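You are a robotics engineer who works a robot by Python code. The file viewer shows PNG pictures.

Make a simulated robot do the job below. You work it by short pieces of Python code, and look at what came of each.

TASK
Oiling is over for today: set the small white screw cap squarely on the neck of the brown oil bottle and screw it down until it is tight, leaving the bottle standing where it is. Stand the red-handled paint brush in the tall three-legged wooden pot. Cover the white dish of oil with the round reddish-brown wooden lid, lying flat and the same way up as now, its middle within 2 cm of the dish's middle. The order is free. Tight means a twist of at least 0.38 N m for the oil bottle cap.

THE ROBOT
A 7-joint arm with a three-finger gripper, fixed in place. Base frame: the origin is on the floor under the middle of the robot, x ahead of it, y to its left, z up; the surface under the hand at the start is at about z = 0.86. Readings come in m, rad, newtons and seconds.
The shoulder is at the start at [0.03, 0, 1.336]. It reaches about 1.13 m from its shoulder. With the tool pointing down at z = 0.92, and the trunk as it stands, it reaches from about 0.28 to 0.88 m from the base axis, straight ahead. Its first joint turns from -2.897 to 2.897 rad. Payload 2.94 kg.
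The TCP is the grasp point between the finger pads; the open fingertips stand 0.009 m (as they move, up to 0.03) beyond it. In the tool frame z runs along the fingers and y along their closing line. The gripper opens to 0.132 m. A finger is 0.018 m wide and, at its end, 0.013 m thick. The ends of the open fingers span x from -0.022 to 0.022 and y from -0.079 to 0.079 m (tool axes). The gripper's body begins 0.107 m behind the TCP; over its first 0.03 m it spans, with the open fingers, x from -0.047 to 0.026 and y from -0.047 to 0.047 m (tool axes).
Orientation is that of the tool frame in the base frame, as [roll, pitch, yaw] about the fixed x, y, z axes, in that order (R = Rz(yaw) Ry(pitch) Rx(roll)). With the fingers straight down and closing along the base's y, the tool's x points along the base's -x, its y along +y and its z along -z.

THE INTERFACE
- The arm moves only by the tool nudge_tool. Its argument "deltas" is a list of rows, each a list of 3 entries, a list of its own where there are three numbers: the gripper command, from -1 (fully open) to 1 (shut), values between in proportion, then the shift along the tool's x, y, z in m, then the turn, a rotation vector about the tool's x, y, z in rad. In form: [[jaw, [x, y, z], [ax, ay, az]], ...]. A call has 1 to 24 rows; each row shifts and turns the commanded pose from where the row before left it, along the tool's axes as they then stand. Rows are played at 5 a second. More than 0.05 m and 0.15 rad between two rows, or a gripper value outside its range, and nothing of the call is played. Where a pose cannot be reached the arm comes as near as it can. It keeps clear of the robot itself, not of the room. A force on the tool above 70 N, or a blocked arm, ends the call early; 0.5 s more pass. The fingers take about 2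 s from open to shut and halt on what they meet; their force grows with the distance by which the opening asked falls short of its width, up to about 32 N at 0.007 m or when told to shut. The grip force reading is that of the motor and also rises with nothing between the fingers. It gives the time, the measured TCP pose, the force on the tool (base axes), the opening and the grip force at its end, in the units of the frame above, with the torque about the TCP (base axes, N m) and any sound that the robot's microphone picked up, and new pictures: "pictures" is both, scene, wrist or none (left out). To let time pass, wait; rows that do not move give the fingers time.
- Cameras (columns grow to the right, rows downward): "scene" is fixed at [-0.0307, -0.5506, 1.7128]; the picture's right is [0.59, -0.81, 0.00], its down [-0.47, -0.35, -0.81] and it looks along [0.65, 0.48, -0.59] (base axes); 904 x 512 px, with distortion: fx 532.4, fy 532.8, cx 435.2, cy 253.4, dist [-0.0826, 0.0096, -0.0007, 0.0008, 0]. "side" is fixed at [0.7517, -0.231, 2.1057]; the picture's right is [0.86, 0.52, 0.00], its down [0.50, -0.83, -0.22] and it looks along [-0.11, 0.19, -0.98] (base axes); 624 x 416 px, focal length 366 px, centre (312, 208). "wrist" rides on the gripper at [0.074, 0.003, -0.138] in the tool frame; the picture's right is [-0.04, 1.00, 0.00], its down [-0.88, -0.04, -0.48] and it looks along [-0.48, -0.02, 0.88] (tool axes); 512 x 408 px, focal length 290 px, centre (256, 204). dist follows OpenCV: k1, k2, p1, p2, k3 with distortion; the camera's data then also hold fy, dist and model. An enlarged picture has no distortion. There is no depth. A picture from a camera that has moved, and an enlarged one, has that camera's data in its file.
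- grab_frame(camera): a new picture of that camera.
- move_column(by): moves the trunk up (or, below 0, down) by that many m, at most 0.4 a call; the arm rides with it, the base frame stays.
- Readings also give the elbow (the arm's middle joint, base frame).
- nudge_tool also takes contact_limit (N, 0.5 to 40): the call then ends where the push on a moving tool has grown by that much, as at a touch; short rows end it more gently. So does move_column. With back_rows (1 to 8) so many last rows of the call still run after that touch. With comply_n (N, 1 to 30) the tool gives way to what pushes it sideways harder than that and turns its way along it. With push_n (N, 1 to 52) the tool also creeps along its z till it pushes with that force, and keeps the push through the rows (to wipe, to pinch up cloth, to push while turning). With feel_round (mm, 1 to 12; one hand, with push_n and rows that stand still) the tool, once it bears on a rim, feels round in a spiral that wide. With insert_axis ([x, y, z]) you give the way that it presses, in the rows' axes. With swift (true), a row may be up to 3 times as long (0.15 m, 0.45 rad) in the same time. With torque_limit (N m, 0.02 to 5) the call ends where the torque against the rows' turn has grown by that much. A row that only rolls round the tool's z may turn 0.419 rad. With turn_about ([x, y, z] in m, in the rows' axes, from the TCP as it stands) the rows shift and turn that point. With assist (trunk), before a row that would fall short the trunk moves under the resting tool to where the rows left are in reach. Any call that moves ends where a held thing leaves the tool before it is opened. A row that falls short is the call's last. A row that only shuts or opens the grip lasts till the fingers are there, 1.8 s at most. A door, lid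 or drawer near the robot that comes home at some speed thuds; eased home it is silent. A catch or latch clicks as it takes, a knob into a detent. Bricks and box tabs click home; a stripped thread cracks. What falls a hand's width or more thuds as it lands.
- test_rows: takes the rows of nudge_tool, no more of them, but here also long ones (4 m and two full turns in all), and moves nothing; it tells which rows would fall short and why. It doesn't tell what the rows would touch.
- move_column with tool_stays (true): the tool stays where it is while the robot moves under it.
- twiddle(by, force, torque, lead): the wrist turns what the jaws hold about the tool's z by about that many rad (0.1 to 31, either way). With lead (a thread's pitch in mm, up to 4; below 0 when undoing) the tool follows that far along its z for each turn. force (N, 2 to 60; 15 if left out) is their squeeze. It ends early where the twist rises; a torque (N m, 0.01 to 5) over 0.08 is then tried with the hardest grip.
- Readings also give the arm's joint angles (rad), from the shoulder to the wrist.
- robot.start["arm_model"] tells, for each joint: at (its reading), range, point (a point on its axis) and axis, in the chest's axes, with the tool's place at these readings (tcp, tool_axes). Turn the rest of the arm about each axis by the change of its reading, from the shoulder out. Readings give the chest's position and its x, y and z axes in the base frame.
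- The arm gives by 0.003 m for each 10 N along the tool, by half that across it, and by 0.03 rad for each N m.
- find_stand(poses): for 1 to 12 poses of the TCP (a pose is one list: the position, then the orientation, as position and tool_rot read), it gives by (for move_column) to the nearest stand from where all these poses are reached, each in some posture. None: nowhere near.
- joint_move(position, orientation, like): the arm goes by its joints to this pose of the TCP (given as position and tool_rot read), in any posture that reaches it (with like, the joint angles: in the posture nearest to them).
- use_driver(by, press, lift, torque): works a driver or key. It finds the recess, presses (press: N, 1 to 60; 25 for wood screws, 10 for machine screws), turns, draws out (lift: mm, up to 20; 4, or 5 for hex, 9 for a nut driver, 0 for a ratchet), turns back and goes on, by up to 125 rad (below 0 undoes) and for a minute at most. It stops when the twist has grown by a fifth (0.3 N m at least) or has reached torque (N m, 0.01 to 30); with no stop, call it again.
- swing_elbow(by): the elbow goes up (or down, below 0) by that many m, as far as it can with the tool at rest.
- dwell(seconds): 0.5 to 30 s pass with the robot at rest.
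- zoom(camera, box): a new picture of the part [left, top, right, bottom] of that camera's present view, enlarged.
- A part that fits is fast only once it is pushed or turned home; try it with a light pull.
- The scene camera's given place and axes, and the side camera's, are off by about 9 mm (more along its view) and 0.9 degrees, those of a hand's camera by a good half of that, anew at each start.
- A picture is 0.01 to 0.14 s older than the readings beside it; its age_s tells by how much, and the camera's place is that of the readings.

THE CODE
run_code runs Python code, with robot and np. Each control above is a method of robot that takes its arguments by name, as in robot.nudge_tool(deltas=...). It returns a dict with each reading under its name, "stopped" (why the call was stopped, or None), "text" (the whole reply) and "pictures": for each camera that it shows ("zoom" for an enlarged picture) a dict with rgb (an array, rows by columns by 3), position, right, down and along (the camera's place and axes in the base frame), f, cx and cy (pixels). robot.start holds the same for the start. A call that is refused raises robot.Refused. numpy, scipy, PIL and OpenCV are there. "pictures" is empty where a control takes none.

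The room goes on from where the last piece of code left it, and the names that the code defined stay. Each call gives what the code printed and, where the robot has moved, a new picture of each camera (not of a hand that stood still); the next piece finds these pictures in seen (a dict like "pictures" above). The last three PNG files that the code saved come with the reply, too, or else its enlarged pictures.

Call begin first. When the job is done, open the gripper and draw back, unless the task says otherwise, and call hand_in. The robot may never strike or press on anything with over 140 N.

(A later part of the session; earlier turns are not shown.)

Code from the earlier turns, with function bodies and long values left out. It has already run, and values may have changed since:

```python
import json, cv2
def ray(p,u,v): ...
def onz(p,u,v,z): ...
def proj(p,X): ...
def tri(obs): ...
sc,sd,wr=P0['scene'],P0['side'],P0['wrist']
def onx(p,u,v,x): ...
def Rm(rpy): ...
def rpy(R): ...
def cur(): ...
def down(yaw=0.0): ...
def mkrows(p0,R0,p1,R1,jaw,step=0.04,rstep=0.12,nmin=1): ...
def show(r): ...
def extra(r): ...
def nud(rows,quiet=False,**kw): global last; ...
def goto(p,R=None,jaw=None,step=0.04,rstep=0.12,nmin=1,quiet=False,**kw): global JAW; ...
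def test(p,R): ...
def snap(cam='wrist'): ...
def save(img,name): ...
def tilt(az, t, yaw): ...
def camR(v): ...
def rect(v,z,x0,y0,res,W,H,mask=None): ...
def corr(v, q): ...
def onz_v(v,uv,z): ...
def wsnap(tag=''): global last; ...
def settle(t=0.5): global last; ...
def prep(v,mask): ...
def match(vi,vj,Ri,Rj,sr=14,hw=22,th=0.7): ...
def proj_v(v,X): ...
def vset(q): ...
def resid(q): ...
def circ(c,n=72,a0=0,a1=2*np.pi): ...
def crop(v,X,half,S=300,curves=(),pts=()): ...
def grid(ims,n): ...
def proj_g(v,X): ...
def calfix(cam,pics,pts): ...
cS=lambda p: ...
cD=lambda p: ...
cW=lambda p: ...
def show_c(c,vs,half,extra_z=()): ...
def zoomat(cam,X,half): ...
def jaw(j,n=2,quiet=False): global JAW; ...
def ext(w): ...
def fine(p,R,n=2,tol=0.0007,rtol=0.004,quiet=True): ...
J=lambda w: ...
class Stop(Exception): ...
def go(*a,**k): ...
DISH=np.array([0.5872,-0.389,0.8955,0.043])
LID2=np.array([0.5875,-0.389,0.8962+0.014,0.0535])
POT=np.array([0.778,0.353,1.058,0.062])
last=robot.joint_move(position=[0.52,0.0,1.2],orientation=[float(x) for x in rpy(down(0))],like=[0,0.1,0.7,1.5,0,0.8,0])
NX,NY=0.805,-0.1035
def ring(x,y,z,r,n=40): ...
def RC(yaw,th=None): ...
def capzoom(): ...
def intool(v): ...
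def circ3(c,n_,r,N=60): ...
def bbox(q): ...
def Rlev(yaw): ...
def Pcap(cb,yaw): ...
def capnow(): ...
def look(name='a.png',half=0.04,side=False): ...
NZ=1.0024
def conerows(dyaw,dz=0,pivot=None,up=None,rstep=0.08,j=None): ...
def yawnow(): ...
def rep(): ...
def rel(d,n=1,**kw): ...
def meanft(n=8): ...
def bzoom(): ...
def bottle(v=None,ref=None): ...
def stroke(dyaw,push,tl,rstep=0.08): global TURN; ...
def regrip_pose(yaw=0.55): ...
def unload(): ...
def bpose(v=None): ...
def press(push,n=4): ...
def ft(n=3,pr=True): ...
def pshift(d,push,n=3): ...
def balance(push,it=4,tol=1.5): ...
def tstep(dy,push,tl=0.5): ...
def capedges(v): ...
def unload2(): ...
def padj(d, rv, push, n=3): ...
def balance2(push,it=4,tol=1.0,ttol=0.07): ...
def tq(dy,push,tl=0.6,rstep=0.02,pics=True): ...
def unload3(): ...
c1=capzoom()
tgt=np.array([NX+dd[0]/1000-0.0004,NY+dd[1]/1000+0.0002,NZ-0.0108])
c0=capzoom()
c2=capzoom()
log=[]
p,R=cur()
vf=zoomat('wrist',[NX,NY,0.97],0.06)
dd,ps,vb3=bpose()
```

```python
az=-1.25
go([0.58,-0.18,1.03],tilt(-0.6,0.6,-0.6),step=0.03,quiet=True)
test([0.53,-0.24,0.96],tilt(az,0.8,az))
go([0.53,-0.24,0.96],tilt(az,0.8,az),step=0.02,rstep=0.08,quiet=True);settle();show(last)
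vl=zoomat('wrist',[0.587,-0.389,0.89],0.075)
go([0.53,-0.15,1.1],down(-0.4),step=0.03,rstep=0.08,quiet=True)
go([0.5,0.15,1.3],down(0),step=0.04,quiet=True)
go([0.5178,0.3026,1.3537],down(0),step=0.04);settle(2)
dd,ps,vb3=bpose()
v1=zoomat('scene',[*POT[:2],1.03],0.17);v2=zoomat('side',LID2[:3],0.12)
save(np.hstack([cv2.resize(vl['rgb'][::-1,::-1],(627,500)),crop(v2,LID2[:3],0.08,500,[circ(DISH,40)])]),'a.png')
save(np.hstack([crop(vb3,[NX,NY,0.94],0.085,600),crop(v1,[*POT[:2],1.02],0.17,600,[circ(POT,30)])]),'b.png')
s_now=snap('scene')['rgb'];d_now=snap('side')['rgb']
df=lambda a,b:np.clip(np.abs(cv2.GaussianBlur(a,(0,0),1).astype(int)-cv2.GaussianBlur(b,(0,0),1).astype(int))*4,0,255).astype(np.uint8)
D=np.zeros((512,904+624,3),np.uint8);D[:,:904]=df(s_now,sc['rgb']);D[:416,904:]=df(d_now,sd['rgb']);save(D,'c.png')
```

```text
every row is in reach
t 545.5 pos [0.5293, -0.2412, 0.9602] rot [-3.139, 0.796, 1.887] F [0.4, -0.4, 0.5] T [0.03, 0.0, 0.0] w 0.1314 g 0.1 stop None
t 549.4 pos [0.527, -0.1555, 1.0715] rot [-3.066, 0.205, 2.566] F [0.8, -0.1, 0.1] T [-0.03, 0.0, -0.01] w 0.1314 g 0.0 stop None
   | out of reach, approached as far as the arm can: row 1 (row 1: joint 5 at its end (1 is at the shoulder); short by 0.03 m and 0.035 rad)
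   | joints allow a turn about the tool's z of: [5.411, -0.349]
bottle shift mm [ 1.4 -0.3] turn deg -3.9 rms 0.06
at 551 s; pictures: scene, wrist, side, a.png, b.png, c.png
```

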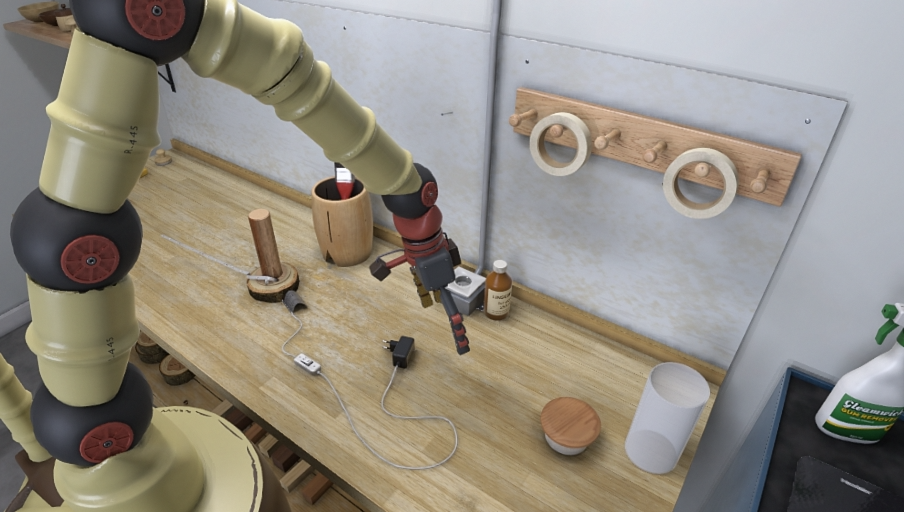

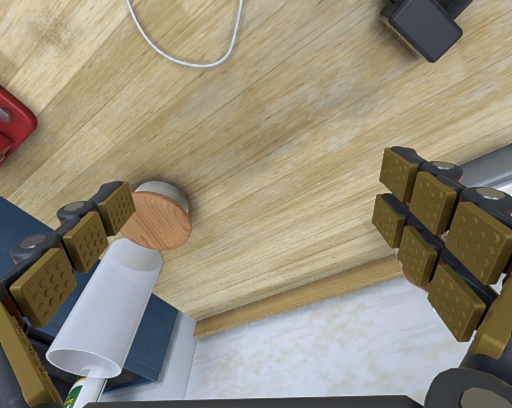

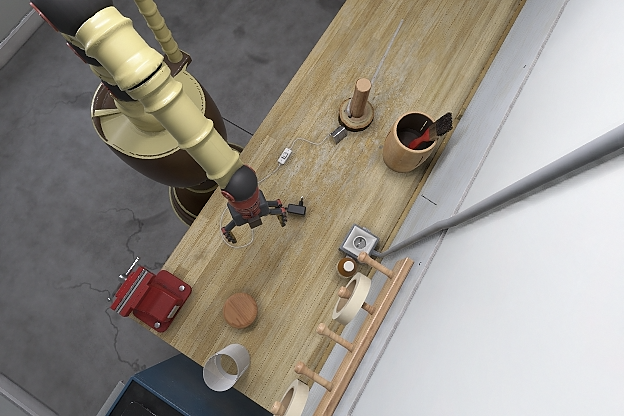

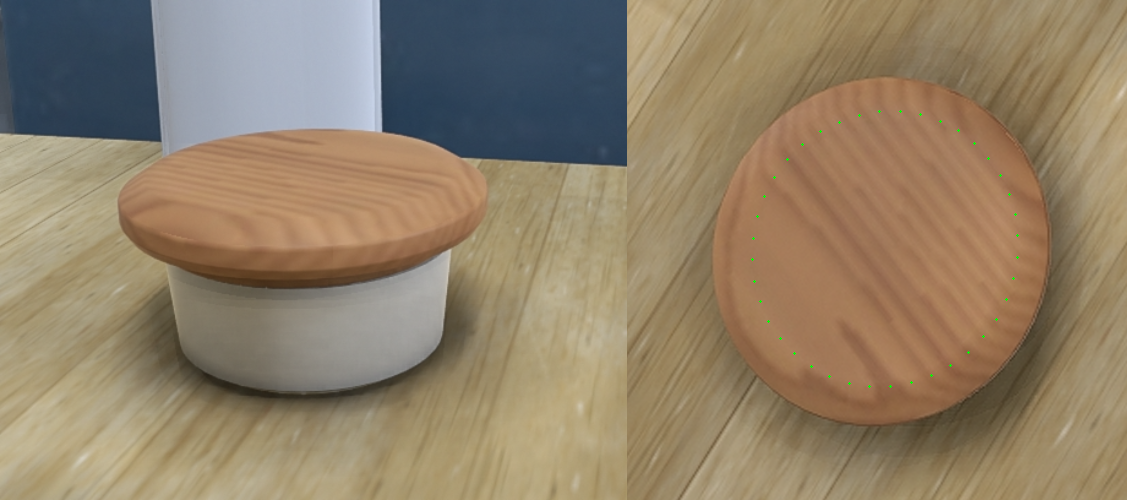

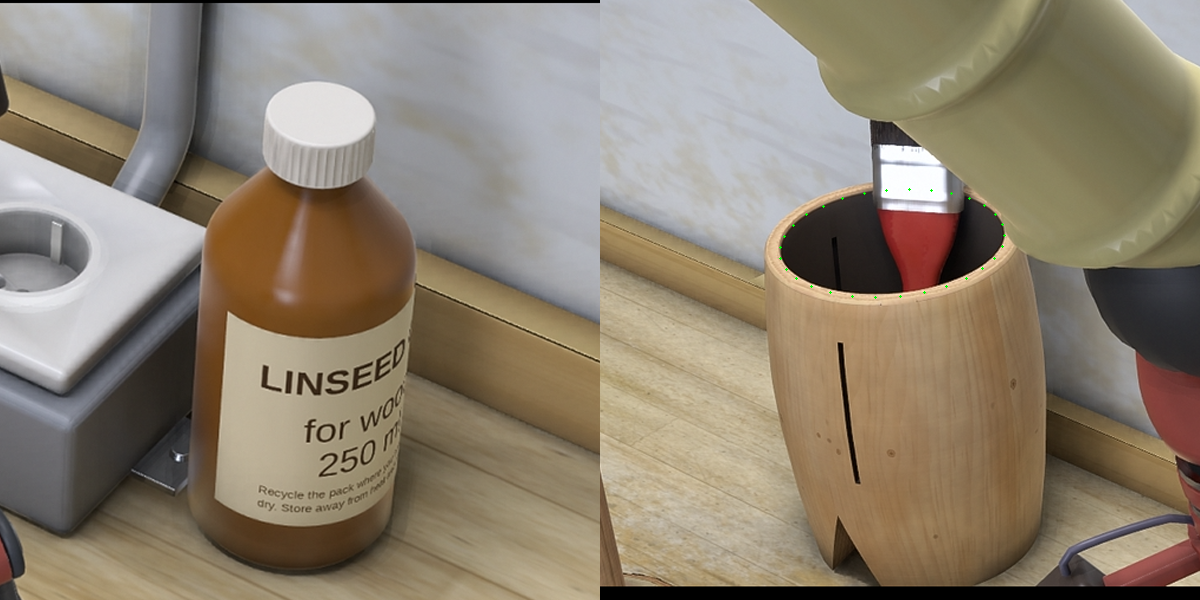

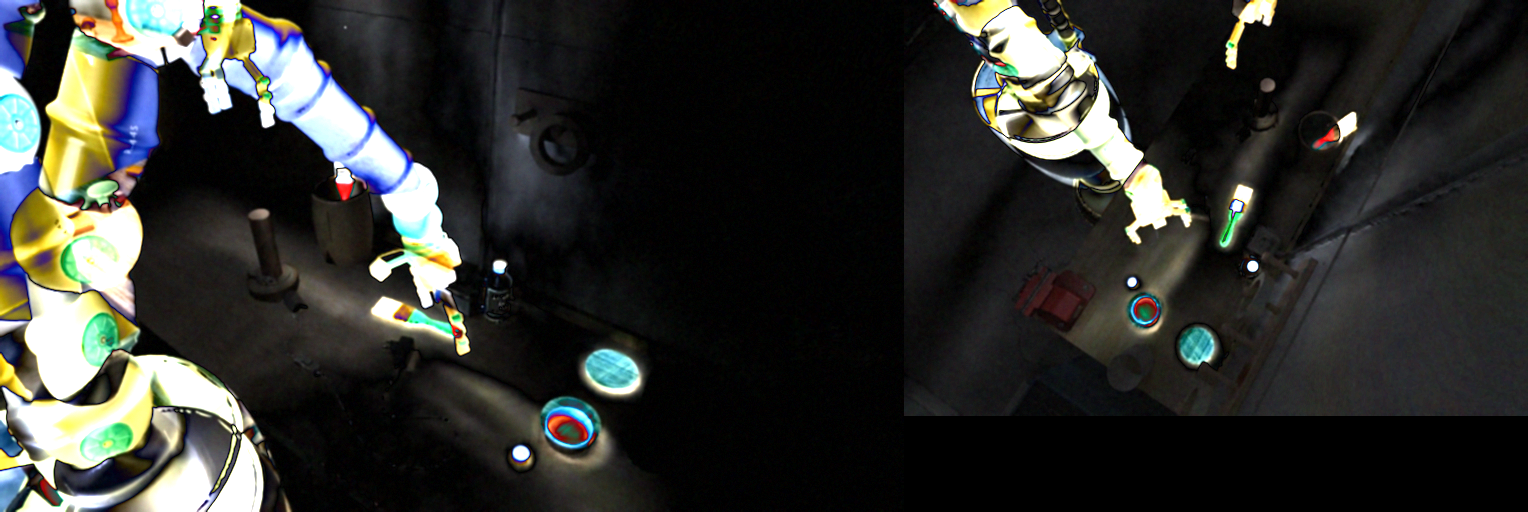

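```python
last=robot.move_column(by=0.11);show(last)
last=robot.joint_move(position=[0.48,0.05,1.33],orientation=[float(x) for x in rpy(down(0))],like=[-0.1,0.0,0.5,1.6,0,1.0,0.1]);show(last);extra(last)
go([0.5,0.25,1.35],down(0),step=0.04);settle(3);show(last)
bpose()
v1=zoomat('scene',[*POT[:2],1.03],0.17)
save(crop(v1,[*POT[:2],1.02],0.17,600),'a.png')
```

```text
t 553.4 pos [0.5284, -0.1563, 1.1796] rot [-3.066, 0.203, 2.566] F [-1.0, -0.5, 0.0] T [-0.02, -0.01, 0.02] w 0.1314 g 0.2 stop None
t 559.1 pos [0.4803, 0.0482, 1.3305] rot [-3.141, 0.001, -3.142] F [-0.3, 0.4, -0.1] T [0.01, -0.01, 0.02] w 0.1314 g 0.1 stop None
t 561.4 pos [0.5001, 0.2528, 1.3466] rot [-3.14, -0.001, -3.142] F [-0.8, 0.3, 0.1] T [-0.05, 0.01, -0.02] w 0.1314 g 0.1 stop None
   | joints allow a turn about the tool's z of: [2.443, -3.491]
t 564.4 pos [0.4993, 0.2529, 1.3464] rot [-3.141, -0.001, -3.142] F [0.6, 0.1, -0.1] T [0.03, -0.01, 0.03] w 0.1314 g 0.1 stop None
bottle shift mm [ 1.5 -0.3] turn deg -4.0 rms 0.06
at 564 s; pictures: scene, wrist, side, a.png
```

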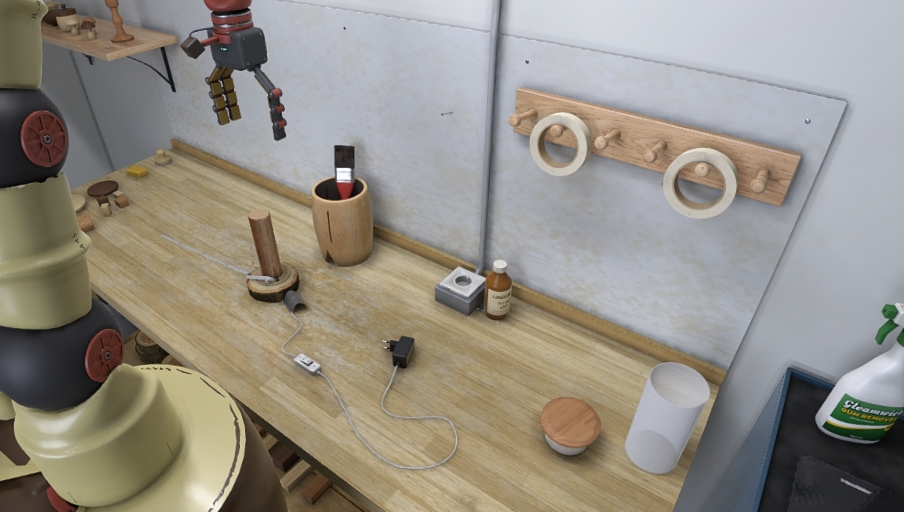

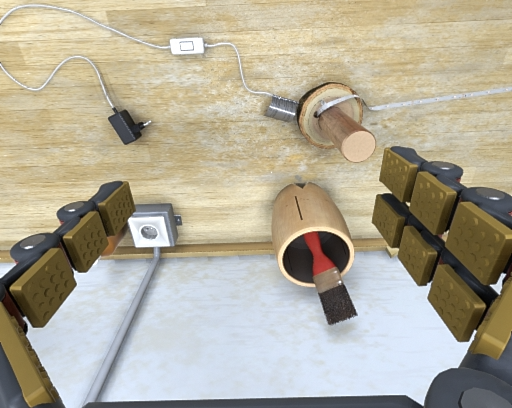

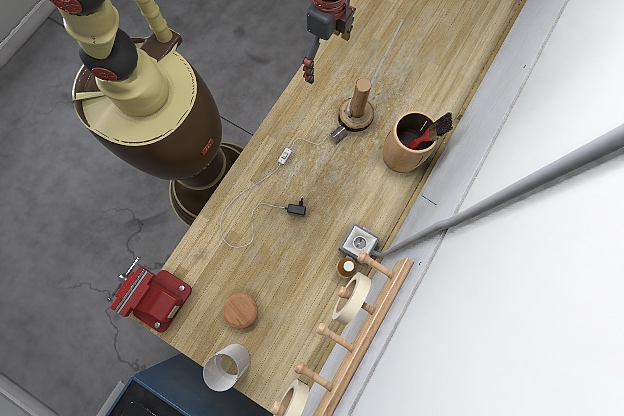

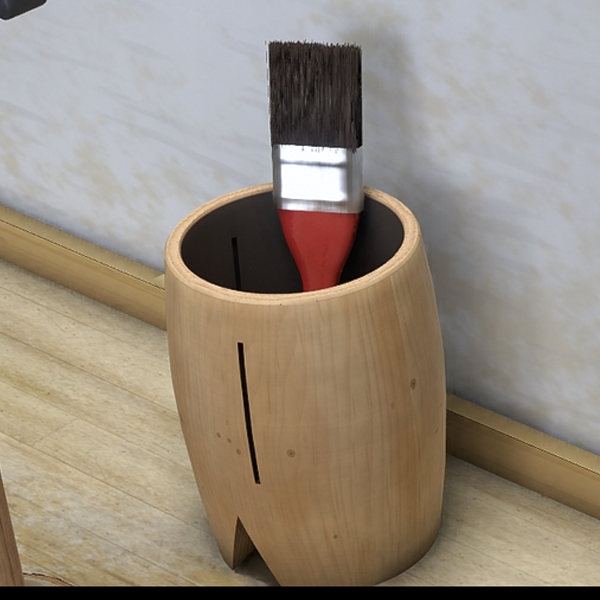

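Request:
hand_in()

```text
Handed in.
```

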